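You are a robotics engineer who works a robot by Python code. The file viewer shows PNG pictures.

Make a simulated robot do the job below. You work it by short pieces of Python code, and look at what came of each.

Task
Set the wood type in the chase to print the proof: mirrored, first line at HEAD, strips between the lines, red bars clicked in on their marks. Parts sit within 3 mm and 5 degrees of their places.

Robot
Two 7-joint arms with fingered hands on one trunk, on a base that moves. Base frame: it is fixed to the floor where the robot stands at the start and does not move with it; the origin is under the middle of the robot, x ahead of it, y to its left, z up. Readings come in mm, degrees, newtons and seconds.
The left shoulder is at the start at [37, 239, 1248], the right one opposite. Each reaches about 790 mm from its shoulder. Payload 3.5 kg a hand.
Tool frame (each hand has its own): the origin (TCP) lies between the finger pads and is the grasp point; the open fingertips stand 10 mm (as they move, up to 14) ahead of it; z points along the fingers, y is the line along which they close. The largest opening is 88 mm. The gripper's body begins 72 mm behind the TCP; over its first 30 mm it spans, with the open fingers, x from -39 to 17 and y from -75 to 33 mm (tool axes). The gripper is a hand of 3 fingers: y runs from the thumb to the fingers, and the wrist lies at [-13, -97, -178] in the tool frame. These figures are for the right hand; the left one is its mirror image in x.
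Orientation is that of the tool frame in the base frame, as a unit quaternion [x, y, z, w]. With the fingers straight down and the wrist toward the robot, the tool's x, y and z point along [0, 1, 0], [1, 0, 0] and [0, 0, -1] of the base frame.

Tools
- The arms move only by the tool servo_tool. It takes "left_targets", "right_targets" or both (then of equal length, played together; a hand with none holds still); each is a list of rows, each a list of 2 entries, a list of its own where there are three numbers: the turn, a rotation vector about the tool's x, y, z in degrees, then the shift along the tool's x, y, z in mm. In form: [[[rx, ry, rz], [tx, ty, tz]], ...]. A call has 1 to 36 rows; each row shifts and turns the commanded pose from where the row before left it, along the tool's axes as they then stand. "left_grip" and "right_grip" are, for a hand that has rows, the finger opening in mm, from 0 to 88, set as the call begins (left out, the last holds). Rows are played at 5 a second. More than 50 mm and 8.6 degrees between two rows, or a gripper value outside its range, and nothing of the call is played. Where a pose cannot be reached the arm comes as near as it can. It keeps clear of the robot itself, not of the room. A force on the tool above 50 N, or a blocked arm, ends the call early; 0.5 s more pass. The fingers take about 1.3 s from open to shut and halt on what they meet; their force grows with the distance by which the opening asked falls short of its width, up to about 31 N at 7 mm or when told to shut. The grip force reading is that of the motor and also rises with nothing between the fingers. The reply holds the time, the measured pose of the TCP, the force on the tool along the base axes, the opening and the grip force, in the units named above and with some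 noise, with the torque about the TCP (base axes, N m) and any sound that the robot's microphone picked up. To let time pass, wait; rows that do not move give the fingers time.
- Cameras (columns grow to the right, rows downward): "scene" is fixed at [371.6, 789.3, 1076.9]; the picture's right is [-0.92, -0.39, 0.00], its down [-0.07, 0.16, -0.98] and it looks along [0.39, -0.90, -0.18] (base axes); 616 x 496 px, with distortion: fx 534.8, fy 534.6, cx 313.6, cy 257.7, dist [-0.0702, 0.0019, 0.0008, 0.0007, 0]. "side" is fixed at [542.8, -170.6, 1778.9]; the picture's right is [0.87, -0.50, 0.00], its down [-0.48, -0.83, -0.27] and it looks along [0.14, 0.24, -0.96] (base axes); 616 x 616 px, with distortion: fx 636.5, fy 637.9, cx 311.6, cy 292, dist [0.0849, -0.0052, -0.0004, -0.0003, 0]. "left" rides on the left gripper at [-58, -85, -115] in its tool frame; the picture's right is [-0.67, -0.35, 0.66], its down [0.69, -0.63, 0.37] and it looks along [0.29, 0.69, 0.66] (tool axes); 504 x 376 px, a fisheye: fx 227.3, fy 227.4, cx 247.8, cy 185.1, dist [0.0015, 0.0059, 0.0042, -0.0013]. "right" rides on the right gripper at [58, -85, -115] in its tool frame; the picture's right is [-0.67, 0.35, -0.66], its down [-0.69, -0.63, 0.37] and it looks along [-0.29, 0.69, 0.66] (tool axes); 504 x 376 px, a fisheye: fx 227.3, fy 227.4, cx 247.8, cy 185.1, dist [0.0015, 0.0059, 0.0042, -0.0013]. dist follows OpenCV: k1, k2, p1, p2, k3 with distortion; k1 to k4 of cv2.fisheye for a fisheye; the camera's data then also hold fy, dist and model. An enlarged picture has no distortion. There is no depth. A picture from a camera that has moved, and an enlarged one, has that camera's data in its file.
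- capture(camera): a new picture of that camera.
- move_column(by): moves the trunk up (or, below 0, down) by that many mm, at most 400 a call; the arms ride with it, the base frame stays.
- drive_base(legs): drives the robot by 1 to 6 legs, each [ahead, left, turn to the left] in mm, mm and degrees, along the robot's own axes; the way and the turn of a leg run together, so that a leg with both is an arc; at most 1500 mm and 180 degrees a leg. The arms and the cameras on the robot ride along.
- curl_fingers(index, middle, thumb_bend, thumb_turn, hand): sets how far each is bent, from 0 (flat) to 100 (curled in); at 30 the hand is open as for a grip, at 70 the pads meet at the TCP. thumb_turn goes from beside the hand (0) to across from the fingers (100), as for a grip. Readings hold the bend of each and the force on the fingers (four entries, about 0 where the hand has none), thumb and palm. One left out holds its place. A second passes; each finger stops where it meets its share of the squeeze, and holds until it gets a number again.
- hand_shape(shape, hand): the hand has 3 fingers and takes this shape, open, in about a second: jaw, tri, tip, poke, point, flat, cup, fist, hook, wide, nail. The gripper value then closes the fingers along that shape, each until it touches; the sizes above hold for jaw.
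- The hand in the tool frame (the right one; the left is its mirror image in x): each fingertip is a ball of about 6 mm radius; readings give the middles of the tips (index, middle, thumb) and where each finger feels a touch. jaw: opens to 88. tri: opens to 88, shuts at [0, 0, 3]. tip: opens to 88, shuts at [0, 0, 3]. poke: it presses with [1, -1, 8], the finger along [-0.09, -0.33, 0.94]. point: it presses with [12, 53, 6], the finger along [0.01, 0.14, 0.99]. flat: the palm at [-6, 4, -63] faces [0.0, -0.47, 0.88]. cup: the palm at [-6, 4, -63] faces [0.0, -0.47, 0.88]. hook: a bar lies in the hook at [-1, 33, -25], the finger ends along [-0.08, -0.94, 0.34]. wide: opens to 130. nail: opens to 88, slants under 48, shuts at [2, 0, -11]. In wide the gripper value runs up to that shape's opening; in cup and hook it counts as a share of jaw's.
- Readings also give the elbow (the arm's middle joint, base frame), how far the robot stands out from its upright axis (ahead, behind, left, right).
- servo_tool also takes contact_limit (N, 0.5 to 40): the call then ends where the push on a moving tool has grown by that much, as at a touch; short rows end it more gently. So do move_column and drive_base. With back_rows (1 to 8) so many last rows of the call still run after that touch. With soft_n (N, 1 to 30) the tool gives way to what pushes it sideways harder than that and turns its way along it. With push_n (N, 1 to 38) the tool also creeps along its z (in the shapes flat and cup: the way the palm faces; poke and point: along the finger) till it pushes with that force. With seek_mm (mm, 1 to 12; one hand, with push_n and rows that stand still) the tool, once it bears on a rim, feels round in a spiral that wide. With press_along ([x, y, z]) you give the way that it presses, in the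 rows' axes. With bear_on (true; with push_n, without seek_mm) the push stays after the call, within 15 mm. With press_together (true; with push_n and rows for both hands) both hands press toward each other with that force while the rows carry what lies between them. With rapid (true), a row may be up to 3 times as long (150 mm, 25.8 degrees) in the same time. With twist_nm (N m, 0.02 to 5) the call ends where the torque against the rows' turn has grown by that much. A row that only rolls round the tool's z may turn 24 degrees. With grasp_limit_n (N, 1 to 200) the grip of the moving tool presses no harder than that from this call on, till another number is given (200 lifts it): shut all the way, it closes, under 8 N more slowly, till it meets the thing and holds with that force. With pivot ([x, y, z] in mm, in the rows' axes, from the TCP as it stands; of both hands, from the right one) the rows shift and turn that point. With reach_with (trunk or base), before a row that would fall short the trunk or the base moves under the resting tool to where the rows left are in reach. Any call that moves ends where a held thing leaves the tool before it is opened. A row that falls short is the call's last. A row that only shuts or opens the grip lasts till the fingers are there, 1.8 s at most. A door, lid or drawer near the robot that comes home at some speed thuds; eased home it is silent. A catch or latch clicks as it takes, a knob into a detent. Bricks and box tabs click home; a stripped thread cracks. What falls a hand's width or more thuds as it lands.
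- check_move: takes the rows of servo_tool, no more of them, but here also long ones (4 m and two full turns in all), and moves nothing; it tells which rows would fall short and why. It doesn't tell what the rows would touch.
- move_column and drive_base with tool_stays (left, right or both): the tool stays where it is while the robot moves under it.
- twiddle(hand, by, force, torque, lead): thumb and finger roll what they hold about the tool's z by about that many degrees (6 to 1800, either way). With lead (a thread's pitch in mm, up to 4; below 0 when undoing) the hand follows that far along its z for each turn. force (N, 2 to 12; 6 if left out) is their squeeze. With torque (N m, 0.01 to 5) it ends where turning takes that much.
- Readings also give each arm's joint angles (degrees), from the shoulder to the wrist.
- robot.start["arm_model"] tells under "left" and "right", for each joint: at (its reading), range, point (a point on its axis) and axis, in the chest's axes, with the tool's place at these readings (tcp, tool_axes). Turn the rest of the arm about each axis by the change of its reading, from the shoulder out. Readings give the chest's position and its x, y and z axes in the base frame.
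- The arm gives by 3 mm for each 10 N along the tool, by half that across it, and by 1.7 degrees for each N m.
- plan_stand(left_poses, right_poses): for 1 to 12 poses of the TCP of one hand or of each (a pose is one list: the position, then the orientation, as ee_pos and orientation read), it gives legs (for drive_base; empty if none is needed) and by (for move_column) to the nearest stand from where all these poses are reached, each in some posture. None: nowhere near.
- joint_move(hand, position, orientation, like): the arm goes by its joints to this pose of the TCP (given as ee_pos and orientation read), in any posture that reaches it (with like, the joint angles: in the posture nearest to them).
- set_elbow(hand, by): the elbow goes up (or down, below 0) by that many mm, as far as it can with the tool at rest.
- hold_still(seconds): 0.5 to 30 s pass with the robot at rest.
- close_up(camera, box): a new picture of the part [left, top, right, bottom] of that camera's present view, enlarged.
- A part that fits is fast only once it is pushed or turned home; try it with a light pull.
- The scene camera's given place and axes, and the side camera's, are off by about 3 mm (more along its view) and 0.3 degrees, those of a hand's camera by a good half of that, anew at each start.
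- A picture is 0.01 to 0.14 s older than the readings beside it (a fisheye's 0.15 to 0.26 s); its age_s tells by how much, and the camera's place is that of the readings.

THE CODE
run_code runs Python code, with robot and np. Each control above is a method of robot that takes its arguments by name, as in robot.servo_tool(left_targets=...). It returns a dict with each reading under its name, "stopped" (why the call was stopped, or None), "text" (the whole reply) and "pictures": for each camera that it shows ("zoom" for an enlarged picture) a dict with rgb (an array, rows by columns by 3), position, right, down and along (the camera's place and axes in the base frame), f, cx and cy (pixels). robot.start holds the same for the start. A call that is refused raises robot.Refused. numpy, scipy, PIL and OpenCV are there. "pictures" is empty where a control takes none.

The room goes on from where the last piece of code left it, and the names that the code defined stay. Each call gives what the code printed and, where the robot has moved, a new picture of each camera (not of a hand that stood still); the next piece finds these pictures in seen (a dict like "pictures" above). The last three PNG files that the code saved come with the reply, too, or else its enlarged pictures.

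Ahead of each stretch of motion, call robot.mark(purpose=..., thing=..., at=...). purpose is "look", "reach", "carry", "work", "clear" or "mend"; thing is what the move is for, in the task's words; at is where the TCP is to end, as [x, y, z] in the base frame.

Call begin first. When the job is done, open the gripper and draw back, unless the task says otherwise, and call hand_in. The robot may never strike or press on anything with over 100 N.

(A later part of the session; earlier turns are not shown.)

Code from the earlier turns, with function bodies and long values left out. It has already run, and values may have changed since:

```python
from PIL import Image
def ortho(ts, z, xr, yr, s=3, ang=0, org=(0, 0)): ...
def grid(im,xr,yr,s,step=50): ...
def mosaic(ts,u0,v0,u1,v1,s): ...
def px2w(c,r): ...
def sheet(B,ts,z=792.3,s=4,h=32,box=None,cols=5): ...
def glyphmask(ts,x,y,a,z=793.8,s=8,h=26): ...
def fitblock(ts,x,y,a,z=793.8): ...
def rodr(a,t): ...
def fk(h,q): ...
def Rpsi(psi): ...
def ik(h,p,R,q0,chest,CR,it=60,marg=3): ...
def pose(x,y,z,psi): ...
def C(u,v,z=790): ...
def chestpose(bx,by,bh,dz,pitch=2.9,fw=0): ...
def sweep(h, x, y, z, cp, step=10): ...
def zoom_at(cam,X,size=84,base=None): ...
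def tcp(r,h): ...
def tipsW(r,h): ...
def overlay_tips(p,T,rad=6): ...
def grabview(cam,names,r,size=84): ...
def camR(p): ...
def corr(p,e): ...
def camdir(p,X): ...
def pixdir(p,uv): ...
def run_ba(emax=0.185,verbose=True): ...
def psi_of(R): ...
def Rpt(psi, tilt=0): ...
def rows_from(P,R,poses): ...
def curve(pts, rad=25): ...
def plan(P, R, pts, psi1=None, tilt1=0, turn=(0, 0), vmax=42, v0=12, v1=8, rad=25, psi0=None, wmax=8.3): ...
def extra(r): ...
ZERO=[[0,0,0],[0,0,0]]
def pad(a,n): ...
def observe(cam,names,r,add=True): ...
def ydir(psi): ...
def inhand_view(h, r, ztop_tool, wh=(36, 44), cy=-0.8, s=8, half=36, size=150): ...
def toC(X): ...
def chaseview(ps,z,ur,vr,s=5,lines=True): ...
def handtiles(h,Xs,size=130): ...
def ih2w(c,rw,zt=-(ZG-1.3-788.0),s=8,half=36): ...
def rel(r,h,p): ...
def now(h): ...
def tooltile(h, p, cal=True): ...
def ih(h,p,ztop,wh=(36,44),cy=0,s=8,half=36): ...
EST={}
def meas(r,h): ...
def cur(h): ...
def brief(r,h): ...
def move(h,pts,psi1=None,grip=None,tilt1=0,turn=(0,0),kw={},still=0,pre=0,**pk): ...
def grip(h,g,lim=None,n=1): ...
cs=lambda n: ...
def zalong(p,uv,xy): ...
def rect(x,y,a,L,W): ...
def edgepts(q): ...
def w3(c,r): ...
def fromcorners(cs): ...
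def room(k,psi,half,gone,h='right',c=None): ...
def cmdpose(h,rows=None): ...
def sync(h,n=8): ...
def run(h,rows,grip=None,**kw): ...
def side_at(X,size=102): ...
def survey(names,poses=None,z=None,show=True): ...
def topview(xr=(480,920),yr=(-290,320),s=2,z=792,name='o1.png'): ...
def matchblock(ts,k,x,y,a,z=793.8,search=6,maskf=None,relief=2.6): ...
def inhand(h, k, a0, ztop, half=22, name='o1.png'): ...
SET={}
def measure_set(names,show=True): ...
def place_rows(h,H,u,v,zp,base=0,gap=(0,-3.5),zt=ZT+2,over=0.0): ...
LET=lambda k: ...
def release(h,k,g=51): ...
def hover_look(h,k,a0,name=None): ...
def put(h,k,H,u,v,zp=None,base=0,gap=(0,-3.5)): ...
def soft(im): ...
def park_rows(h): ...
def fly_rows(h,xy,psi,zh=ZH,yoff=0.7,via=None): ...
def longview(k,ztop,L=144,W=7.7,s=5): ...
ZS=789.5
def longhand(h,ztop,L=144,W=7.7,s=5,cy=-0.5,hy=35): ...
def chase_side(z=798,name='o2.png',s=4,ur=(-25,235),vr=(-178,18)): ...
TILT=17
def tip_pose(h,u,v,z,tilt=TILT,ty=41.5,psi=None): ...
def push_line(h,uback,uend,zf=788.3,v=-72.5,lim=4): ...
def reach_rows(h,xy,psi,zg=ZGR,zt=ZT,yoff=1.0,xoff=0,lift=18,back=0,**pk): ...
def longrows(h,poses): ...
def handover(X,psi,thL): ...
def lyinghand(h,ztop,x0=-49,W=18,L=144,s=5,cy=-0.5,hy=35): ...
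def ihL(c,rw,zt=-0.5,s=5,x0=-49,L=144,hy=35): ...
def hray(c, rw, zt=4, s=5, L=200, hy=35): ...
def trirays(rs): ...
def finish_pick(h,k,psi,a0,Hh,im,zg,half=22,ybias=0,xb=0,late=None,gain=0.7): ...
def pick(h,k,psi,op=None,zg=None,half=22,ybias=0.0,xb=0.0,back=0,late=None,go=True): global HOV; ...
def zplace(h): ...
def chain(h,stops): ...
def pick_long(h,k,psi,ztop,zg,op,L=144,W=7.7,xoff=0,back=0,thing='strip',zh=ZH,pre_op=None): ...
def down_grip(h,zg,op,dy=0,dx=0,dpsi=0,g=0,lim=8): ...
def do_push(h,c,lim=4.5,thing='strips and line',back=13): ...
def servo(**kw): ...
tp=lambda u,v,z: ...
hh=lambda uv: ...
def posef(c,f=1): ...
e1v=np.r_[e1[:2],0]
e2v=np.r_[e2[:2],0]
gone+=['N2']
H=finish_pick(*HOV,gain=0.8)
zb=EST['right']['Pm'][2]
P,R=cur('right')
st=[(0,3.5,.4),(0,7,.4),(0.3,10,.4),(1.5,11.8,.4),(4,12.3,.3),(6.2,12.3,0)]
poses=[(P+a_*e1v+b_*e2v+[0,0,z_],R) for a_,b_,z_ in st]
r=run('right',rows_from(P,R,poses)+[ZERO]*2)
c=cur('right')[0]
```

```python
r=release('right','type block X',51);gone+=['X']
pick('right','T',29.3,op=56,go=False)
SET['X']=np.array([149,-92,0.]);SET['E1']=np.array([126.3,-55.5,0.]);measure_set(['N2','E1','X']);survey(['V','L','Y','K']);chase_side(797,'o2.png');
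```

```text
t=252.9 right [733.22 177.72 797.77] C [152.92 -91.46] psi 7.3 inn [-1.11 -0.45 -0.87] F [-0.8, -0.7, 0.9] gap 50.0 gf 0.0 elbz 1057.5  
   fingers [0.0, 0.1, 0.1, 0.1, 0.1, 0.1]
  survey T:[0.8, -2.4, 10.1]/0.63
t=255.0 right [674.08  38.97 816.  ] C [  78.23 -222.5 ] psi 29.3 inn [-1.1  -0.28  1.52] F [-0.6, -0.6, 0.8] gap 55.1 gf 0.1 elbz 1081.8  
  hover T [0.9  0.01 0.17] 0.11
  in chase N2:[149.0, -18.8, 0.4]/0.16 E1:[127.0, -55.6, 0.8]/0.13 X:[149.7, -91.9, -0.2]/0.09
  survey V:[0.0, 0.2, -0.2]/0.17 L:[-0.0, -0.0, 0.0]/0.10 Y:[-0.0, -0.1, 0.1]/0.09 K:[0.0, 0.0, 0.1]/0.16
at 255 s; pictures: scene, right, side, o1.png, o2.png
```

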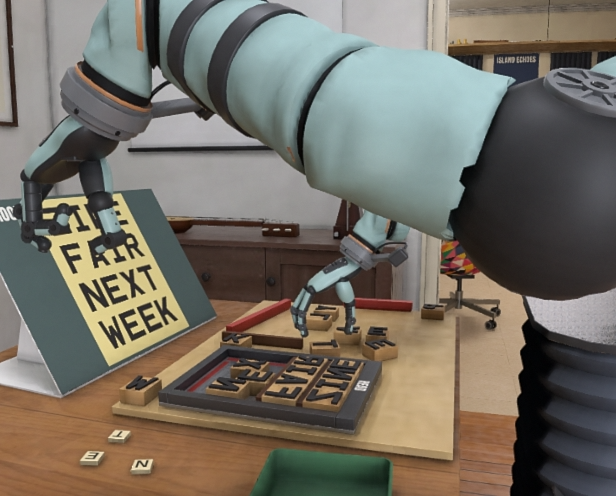

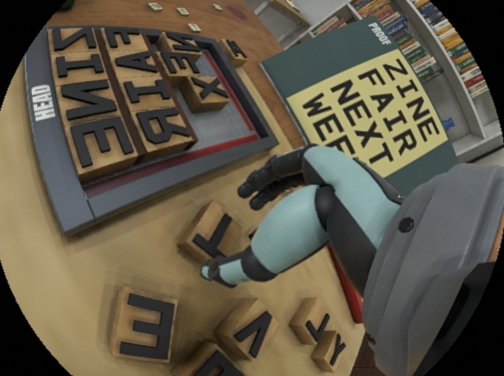

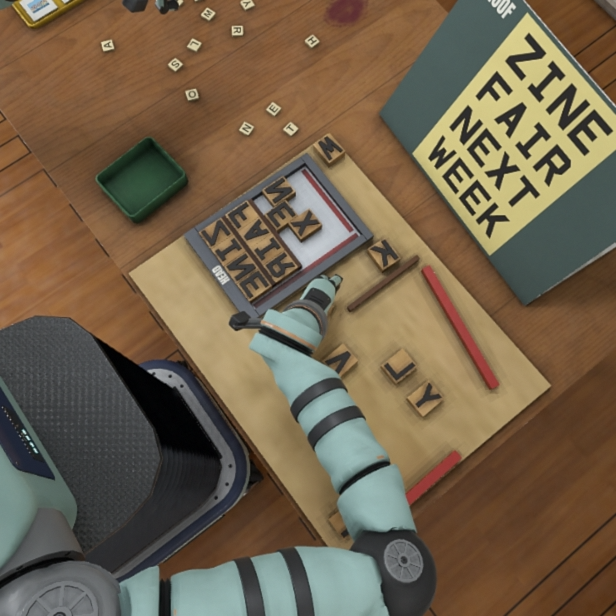

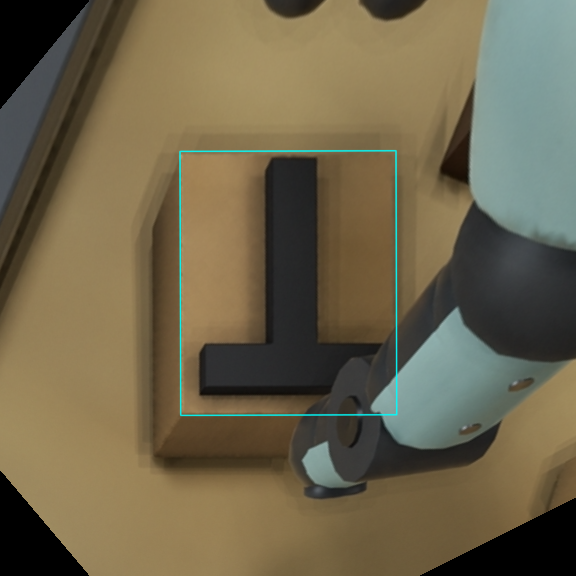

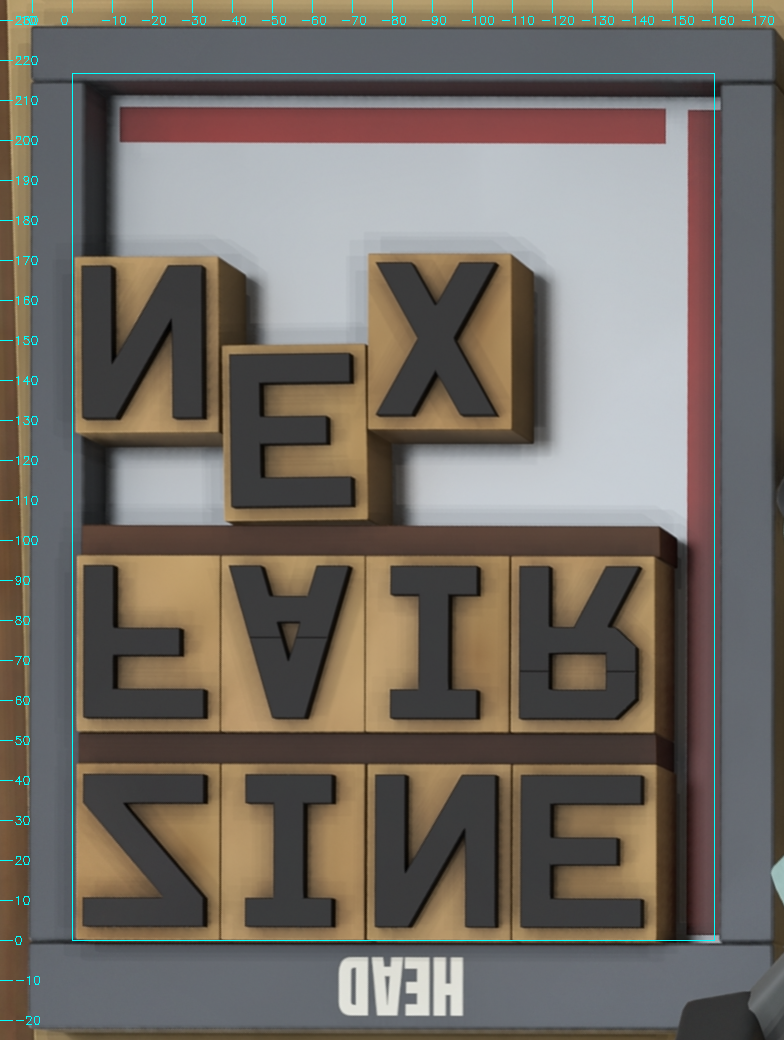

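```python
H=finish_pick(*HOV,gain=0.8);zb=EST['right']['Pm'][2];print(H,zb,zplace('right'))
r=put('right','T',H,152,-126.8,zp=zb+6.2,gap=(0,-4.5));print('lift over board',EST['right']['Pm'][2]-zb)
chase_side(798,'o3.png');
```

```text
t=256.0 right [675.19  39.61 790.5 ] C [  79.4  -221.99] psi 29.4 inn [-1.02 -1.08 -0.39] F [-0.2, -0.2, 0.7] gap 55.1 gf 0.1 elbz 1066.7  
t=257.5 right [675.19  39.61 790.5 ] C [  79.4  -221.99] psi 29.4 inn [-0.99 -1.   -0.12] F [-0.7, -0.5, 0.4] gap 38.0 gf 10.1 elbz 1065.2  
   fingers [6.0, 3.9, 0.1, 0.0, 9.6, 0.0]
  inhand T [-1.29  0.97 -0.43] 0.09
[-1.29  0.97 -0.43] 790.3820208313167 797.2411932548493
t=260.2 right [737.77 141.71 796.58] C [ 153.3  -127.76] psi 7.0 inn [-1.21  0.42 -0.06] F [-0.2, -1.3, 2.3] gap 38.0 gf 8.8 elbz 1058.5  
  mean F [0.56, -1.02, 1.57]
lift over board 6.135460749227718
at 260 s; pictures: scene, right, side, o1.png, o2.png, o3.png
```

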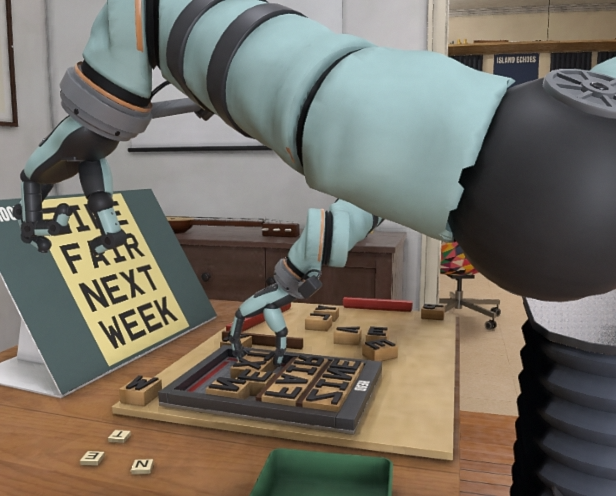

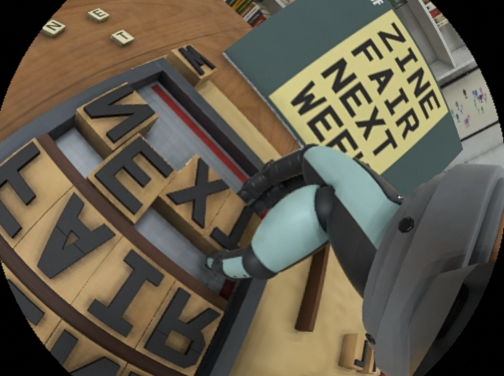

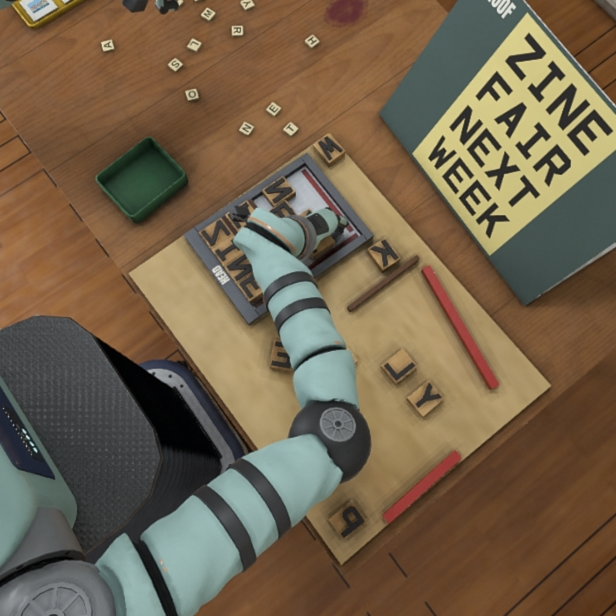

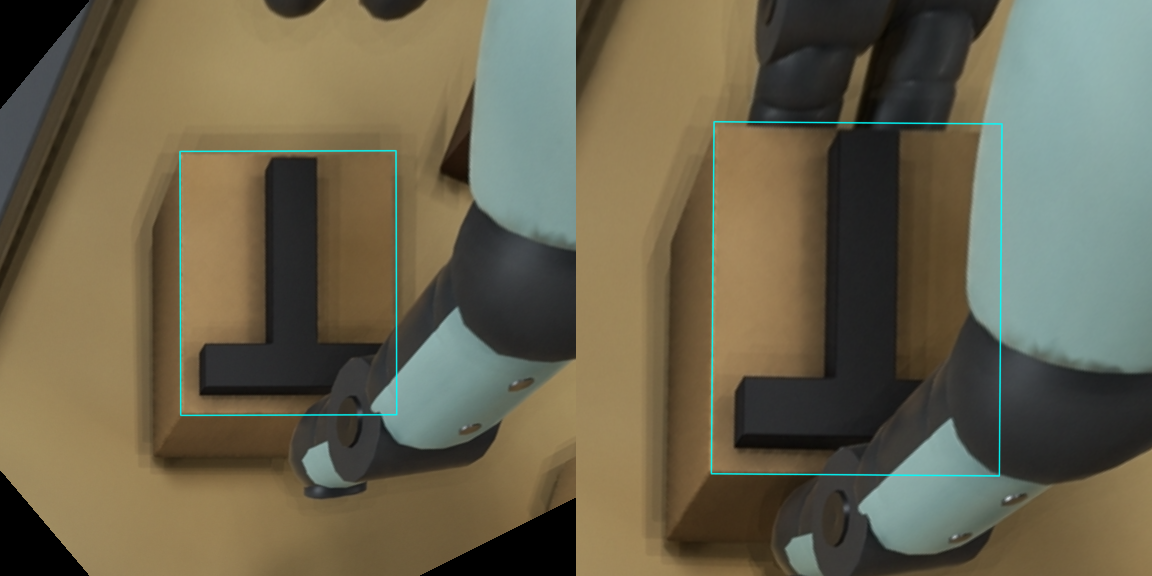

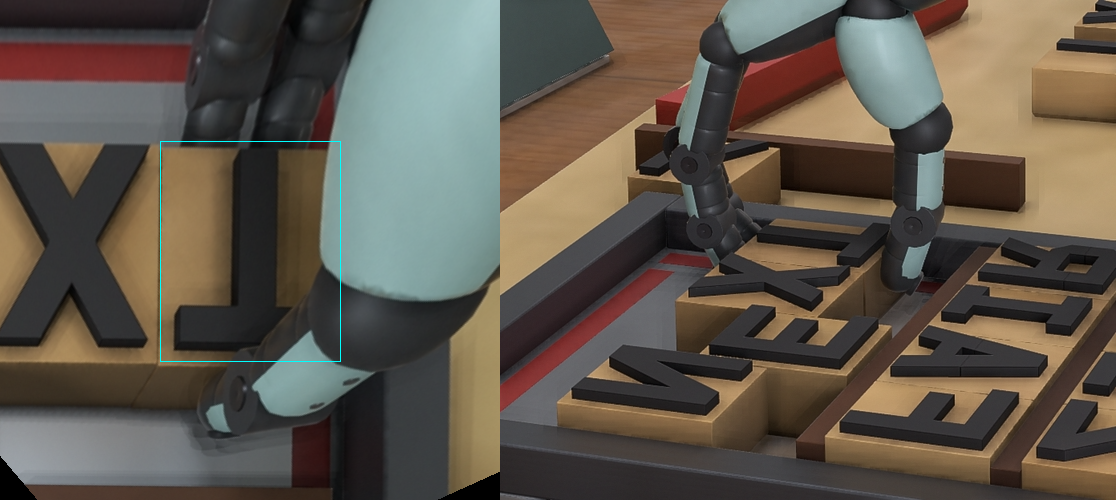

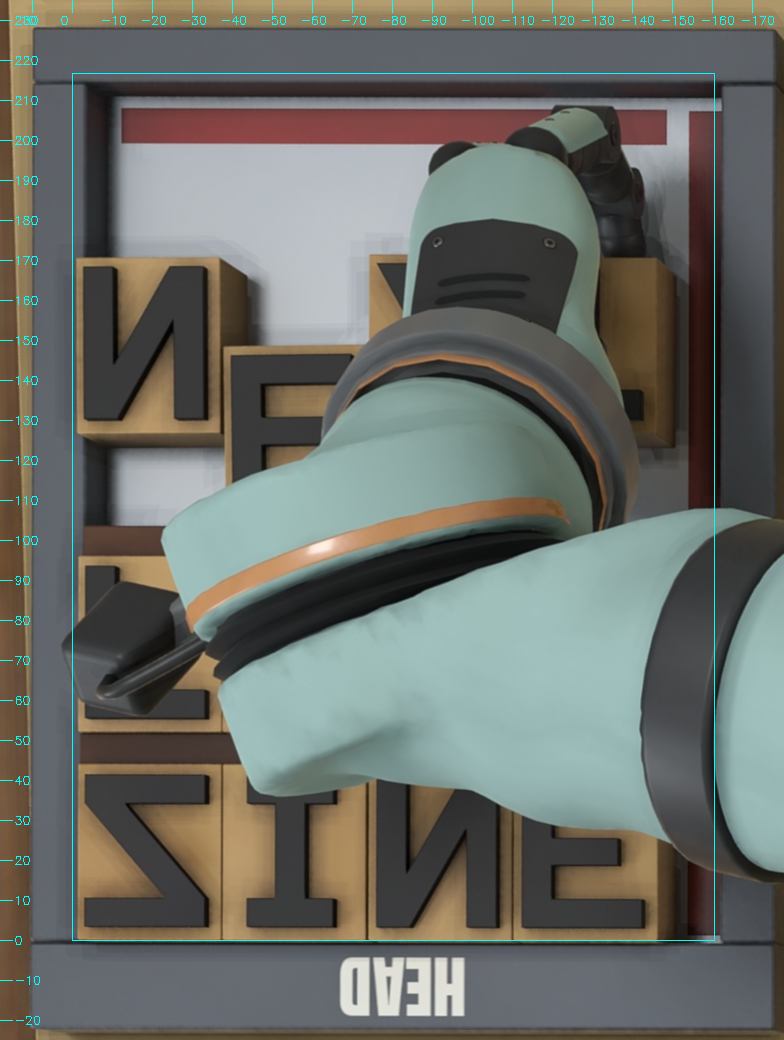

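```python
r=release('right','type block T',51);gone+=['T'];SET['T']=np.array([149,-128,0.])
Image.fromarray(longview('S2',ZS)).save('o3.png')
P,R=cur('right')
print(chain('right',[(P+[0,0,45],7),([775,25,840],100),([775,25,789],100),([775,25,840],100),(C(180,-58,840),10),(C(176,-55,795),10)]))
pick_long('right','S2',97.7+2.5,ZS,789,22,xoff=-17)
measure_set(['N2','E1','X','T']);chase_side(797,'o2.png');
```

```text
t=261.4 right [737.77 141.71 796.58] C [ 153.3  -127.76] psi 7.0 inn [-1.59 -0.21 -0.13] F [-0.2, -0.1, -0.2] gap 50.2 gf 0.0 elbz 1055.3  
   fingers [0.0, 0.0, 0.0, 0.0, 0.0, 0.0]
every row is in reach
t=264.9 right [775.51  25.38 816.  ] C [ 177.42 -247.66] psi 100.2 inn [-0.58 -0.66 -0.02] F [0.1, 0.2, -0.2] gap 50.3 gf 0.1 elbz 1064.2  
  in chase N2:[149.0, -18.8, 0.4]/0.17 E1:[127.0, -55.5, 0.8]/0.13 X:[149.7, -91.7, -0.3]/0.08 T:[149.0, -127.9, -0.5]/0.09
at 265 s; pictures: scene, right, side, o3.png, o1.png, o2.png
```

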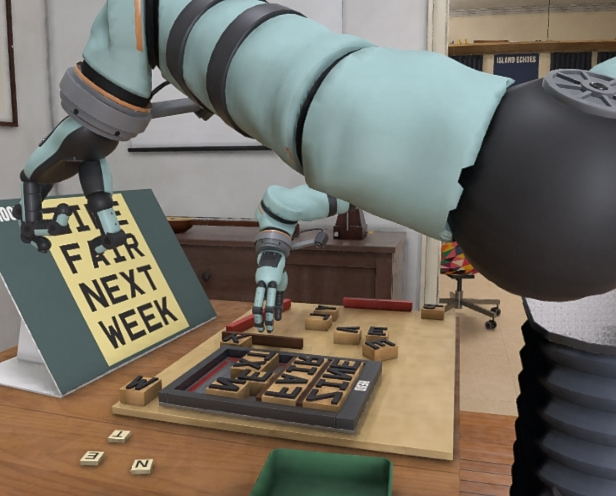

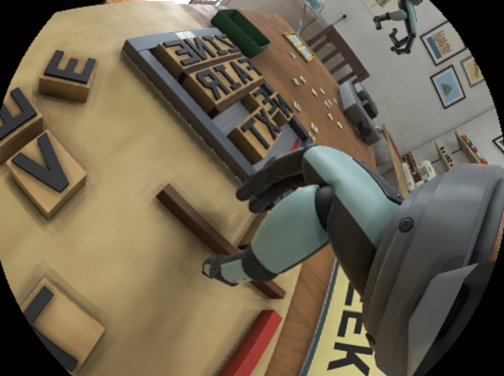

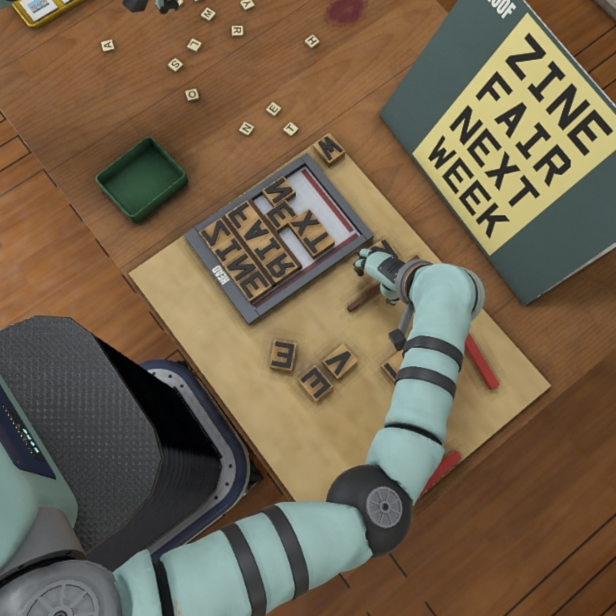

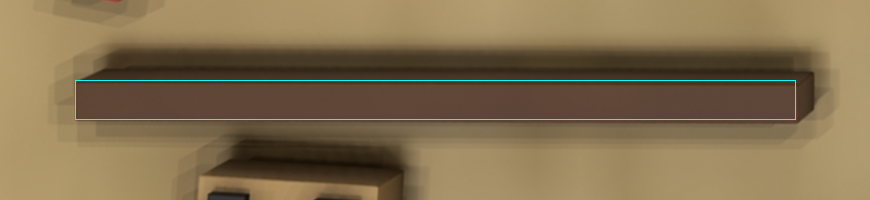

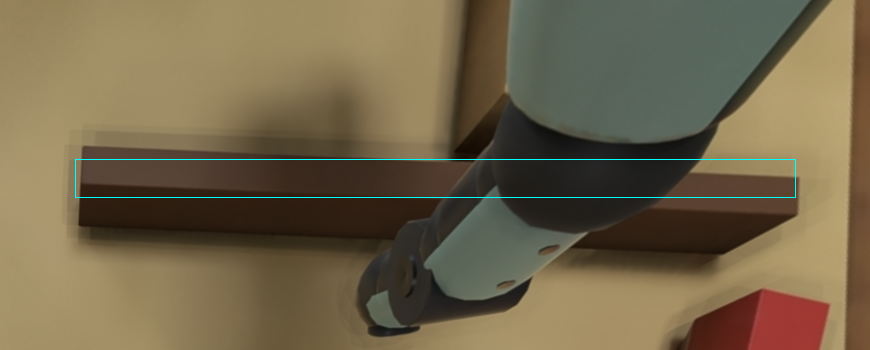

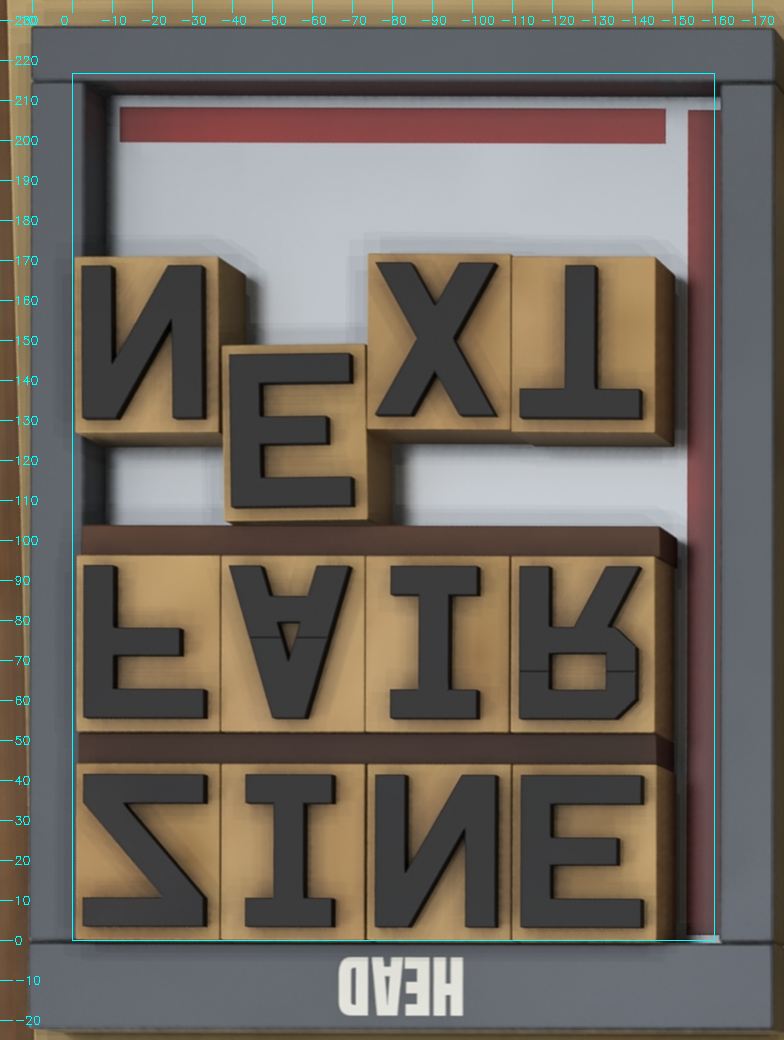

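```python
r=down_grip('right',788.5,20,dy=0.2,g=0,lim=9)
zb=EST['right']['Pm'][2]
Image.fromarray(lyinghand('right',ZS-zb,x0=-18,W=7.7,cy=-0.5)).save('o1.png')
Image.fromarray(zoom_at('scene',cur('right')[0],104)['rgb']).save('o2.png')
```

```text
t=266.6 right [775.48  25.57 788.5 ] C [ 177.41 -247.46] psi 100.2 inn [-1.06 -0.02 -1.16] F [-0.4, -0.4, -0.3] gap 20.4 gf 0.1 elbz 1045.7  
t=268.1 right [775.48  25.57 788.5 ] C [ 177.41 -247.46] psi 100.2 inn [-1.05  0.07 -0.96] F [-1.2, 0.0, 0.4] gap 5.2 gf 9.3 elbz 1045.7  
   fingers [5.3, 2.9, 0.0, 0.1, 8.0, 0.1]
[[5.6, 6.6, 3.0], [-9.9, 6.0, 3.0], [0.8, -9.5, 1.8]] [774.43  25.64 787.54]
at 268 s; pictures: scene, right, side, o1.png, o2.png
```

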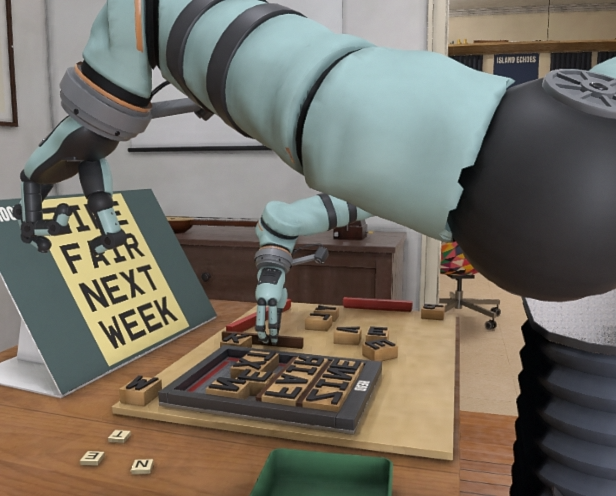

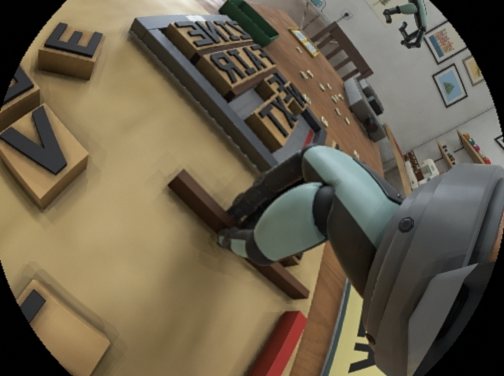

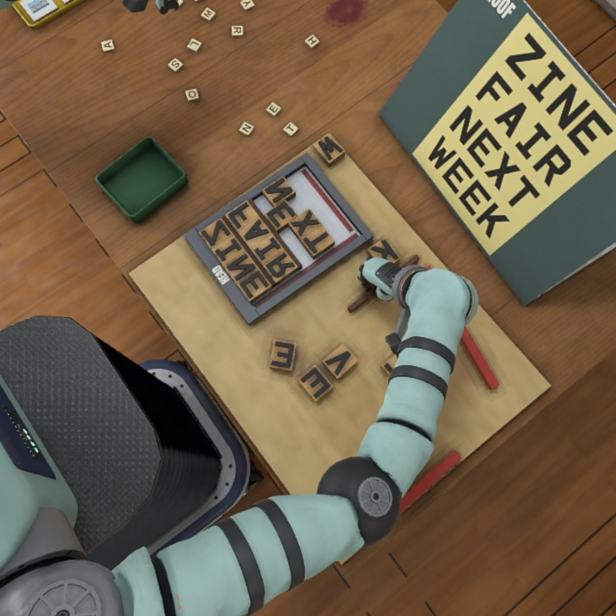

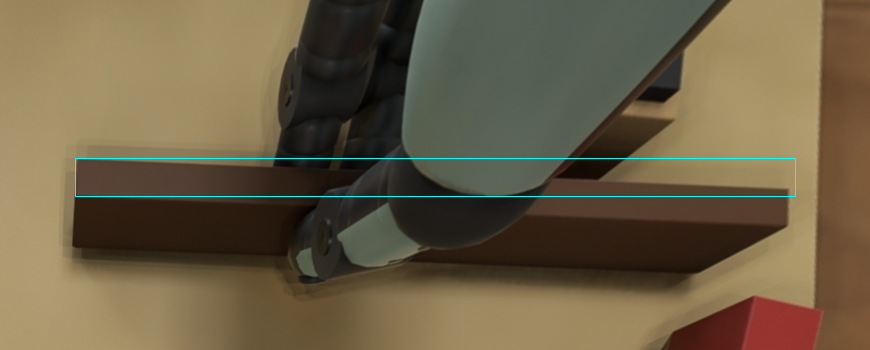

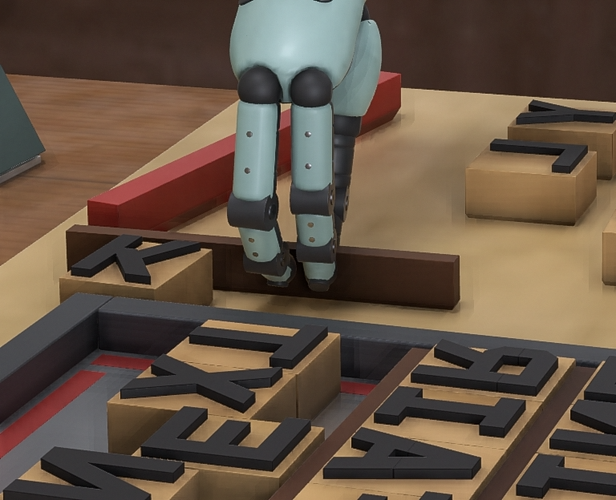

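```python
H=np.array([-3.5,-17.4,-2.3])
rows,c=place_rows('right',H,182,-76,zb+9.5,0,(1,-1))
t=robot.check_move(right_targets=rows)['text'];assert t.startswith('every'),t
robot.mark(purpose='carry',thing='strip',at=c.round().tolist())
r=run('right',rows+[ZERO]*2);print(r['right_mean force'],EST['right']['Pm'][2]-zb)
Image.fromarray(lyinghand('right',2,x0=-18,W=7.7,cy=-3.5)).save('o1.png')
Image.fromarray(zoom_at('scene',cur('right')[0],104)['rgb']).save('o2.png')
chase_side(798.5,'o3.png');
```

```text
t=271.9 right [761.09 214.15 797.04] C [184.8  -58.47] psi 8.9 inn [-1.06 -0.13  0.56] F [-0.6, -0.2, 1.0] gap 4.6 gf 8.8 elbz 1081.4  
[0.52, -0.07, 0.05] 10.056222067079148
at 272 s; pictures: scene, right, side, o1.png, o2.png, o3.png
```

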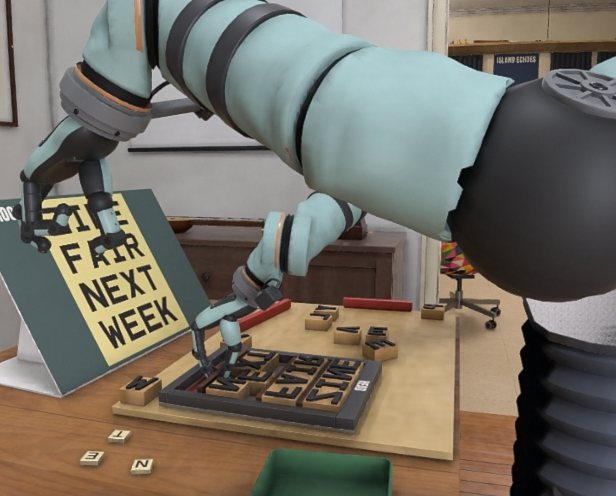

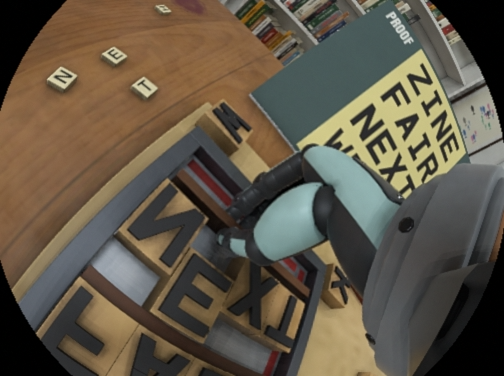

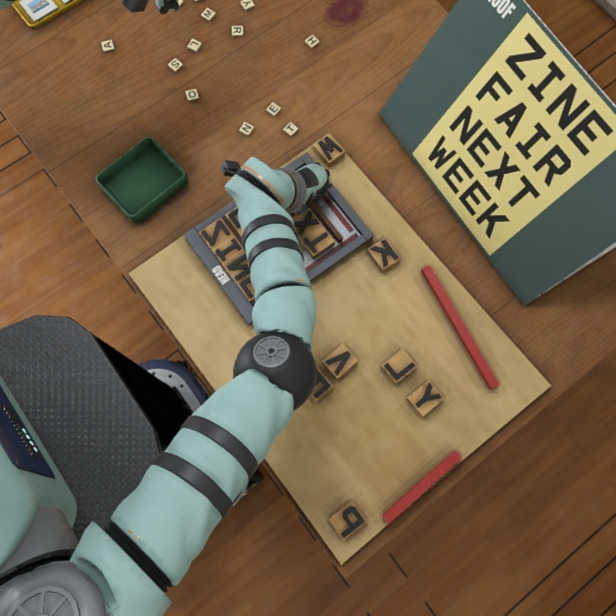

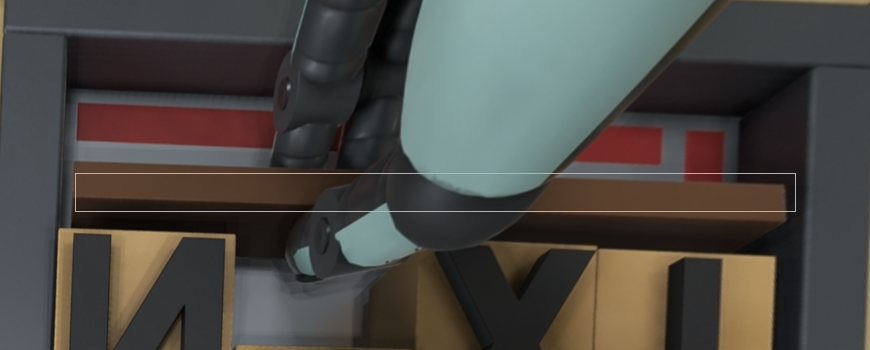

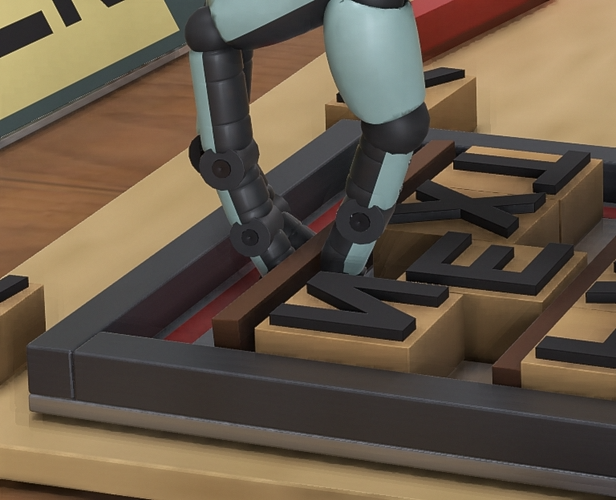

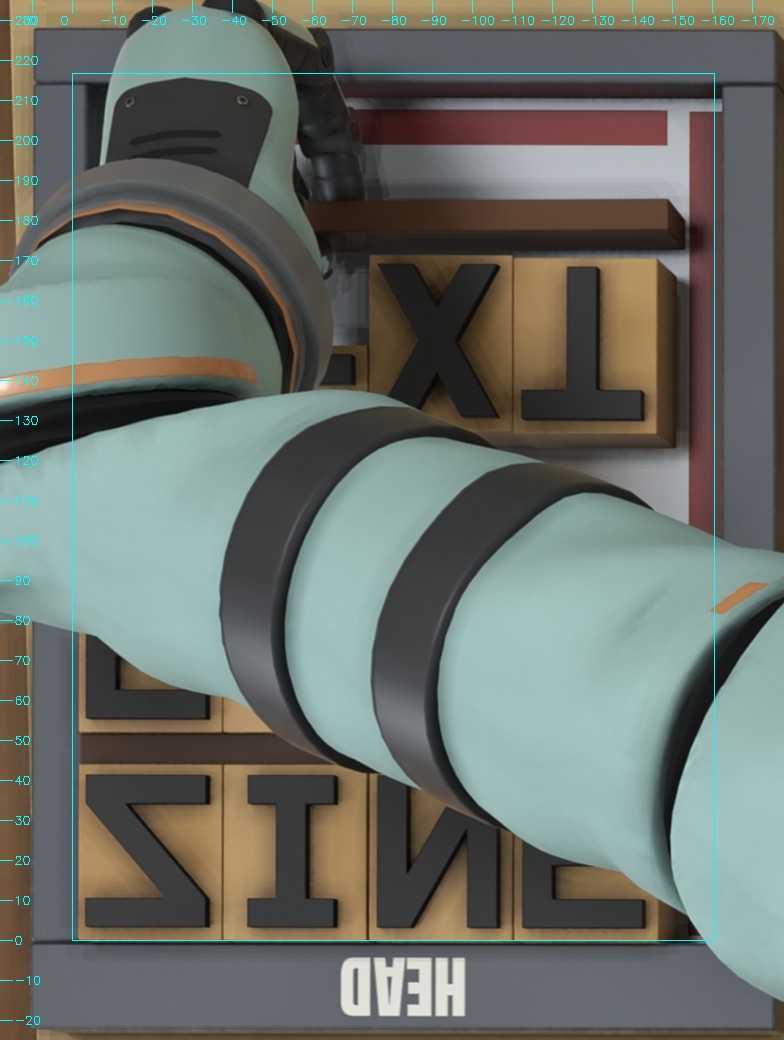

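```python
P,R=cur('right')
st=[(-1,2,-1.2),(-3,3.2,-2.8),(-5.3,3.2,-3.4),(-7.1,3.2,-3.7)]
poses=[(P+a_*e1v+b_*e2v+[0,0,z_],R) for a_,b_,z_ in st]
robot.mark(purpose='carry',thing='strip',at=poses[-1][0].round().tolist())
r=run('right',rows_from(P,R,poses)+[ZERO]*2);print(r['right_mean force'],EST['right']['Pm'][2]-zb)
Image.fromarray(lyinghand('right',2,x0=-18,W=7.7,cy=-3.5)).save('o1.png')
Image.fromarray(zoom_at('scene',cur('right')[0],104)['rgb']).save('o2.png')
chase_side(796,'o3.png');
```

```text
t=273.1 right [753.67 216.52 793.34] C [177.7  -55.27] psi 8.9 inn [-0.69  0.09  1.12] F [1.9, 0.8, 4.4] gap 4.6 gf 8.7 elbz 1082.4  
[1.28, -0.26, 4.08] 6.920021848091665
at 273 s; pictures: scene, right, side, o1.png, o2.png, o3.png
```

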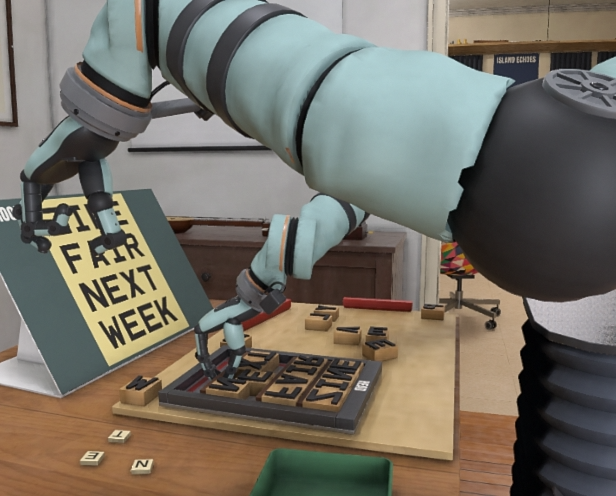

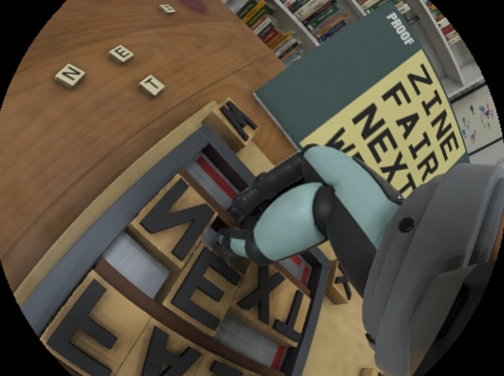

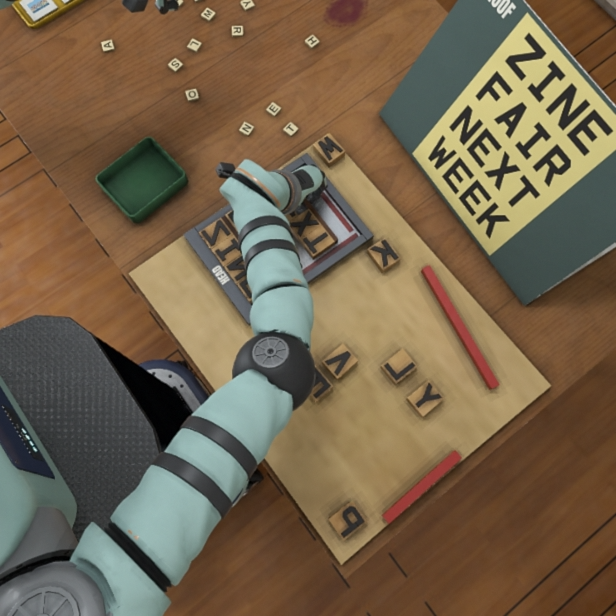

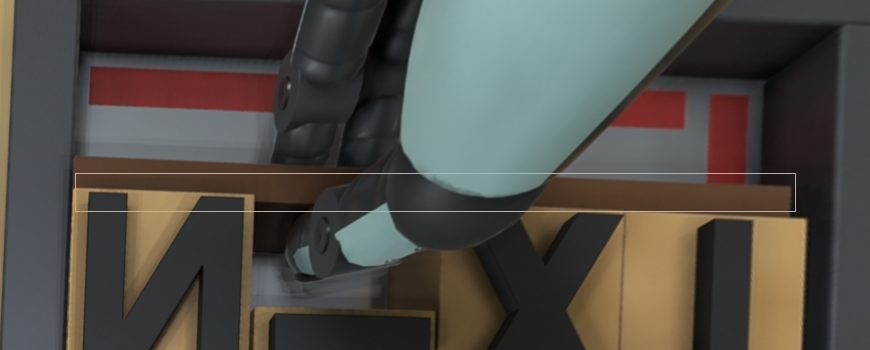

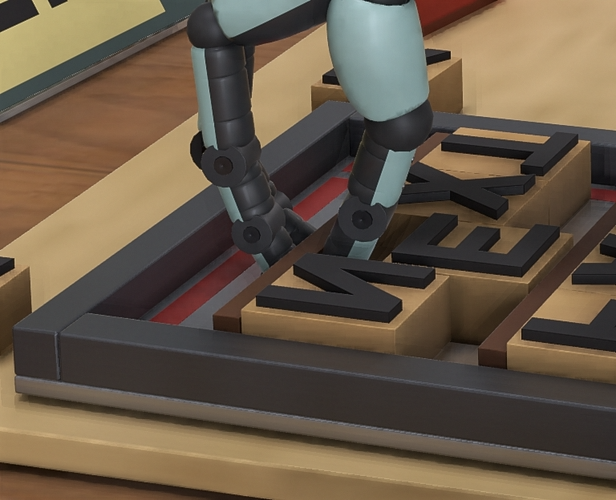

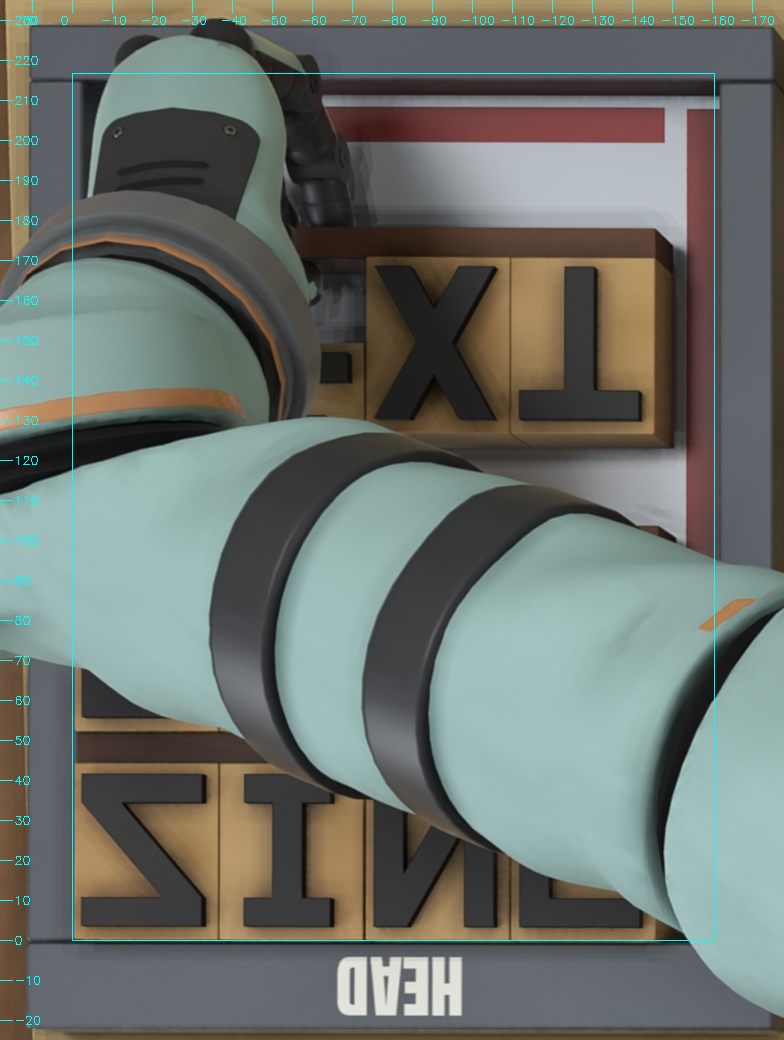

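```python
r=release('right','strip',13)
P,R=cur('right')
r=run('right',rows_from(P,R,[(P+[0,0,6],R),(P+[0,0,15],R),(P+[0,0,24],R)]))
print(TILT)
cp_=push_line('right',180.5,159,zf=788.0,v=-77)
chase_side(796,'o2.png');
```

```text
t=274.7 right [753.67 216.52 793.34] C [177.7  -55.27] psi 8.9 inn [-1.01 -0.39  1.22] F [-0.3, 0.4, 0.8] gap 12.8 gf 0.1 elbz 1082.4  
   fingers [0.0, 0.0, 0.0, 0.0, 0.1, 0.1]
t=275.8 right [753.67 216.52 817.34] C [177.7  -55.27] psi 8.9 inn [-0.97  0.39 -0.44] F [0.2, 0.4, -0.2] gap 12.9 gf 0.1 elbz 1096.8  
17
t=277.1 right [731.15 194.36 803.29] C [152.78 -74.7 ] psi 6.6 inn [-1.   -0.24  0.59] F [0.3, -0.2, -0.3] gap 71.9 gf 0.0 elbz 1085.0  
[[6.5, 42.3, 3.3], [-9.8, 42.0, 2.6], [0.6, -43.5, 1.2]] [191.08 -76.51] [787.79 788.55 815.27]
at 277 s; pictures: scene, right, side, o3.png, o2.png
```

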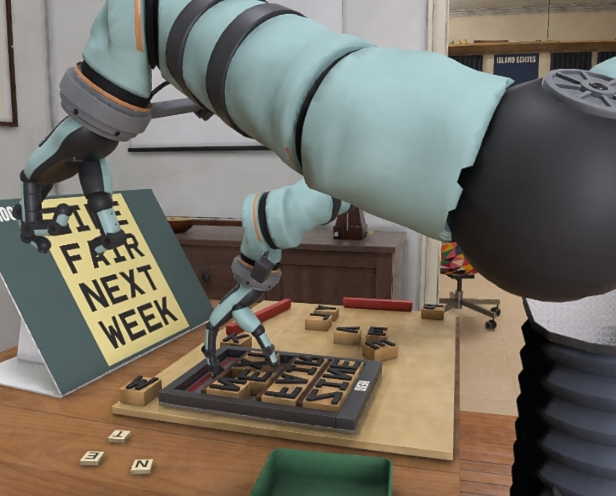

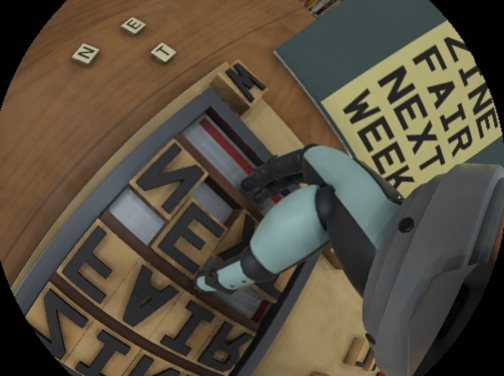

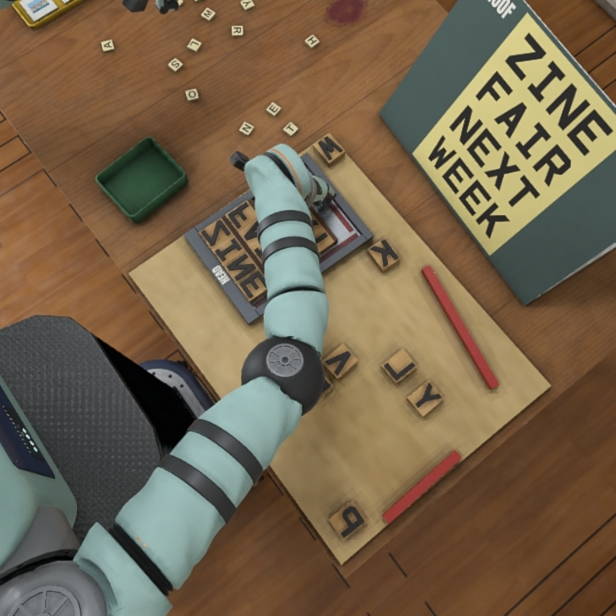

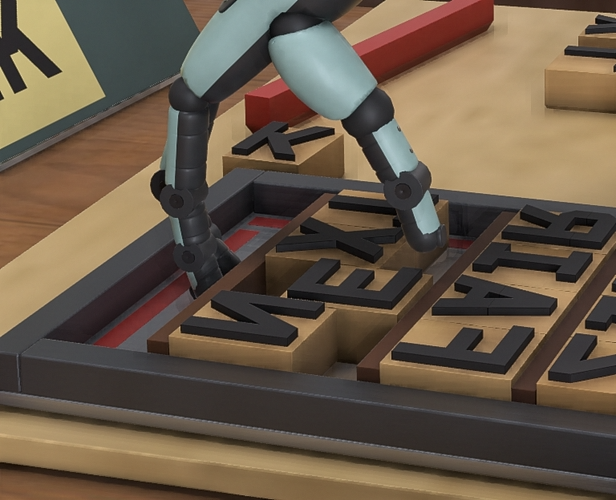

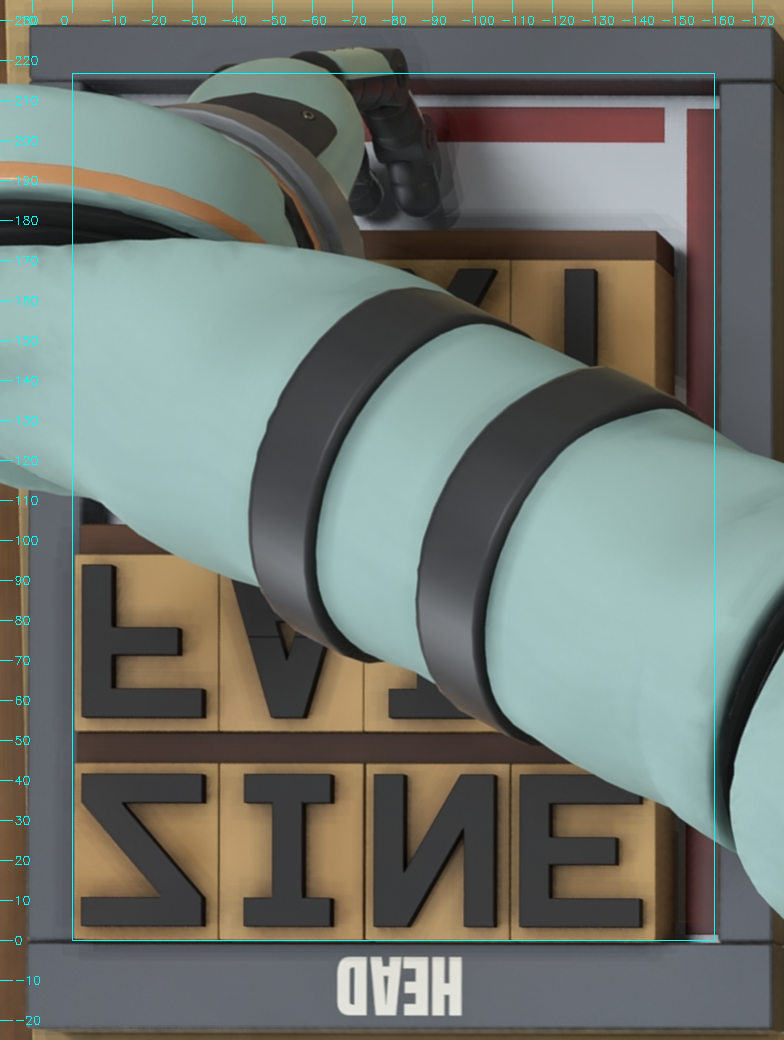

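```python
r=do_push('right',cp_,lim=4.5,thing='strip and third line')
Image.fromarray(zoom_at('scene',C(150,-70,796),130)['rgb']).save('o3.png')
chase_side(796,'o2.png');
Image.fromarray(chaseview(handtiles('right',[C(u_,v_,797) for u_ in(110,160) for v_ in(-25,-75,-125)]),797,(80,225),(-175,15),4)).save('o1.png')
```

```text
sync right [ 0.22 -0.43 -0.96] [-0.27  0.1  -0.01] rms 0.27
t=279.7 right [710.73 191.82 802.6 ] C [132.21 -74.87] psi 6.6 inn [-0.22  0.43  0.96] F [0.1, -0.1, -0.6] gap 71.2 gf 0.1 elbz 1087.0  
[170.82 -76.31] [0.0, 0.0, 0.0, 0.0, 0.0, 0.1]
at 280 s; pictures: scene, right, side, o3.png, o2.png, o1.png
```

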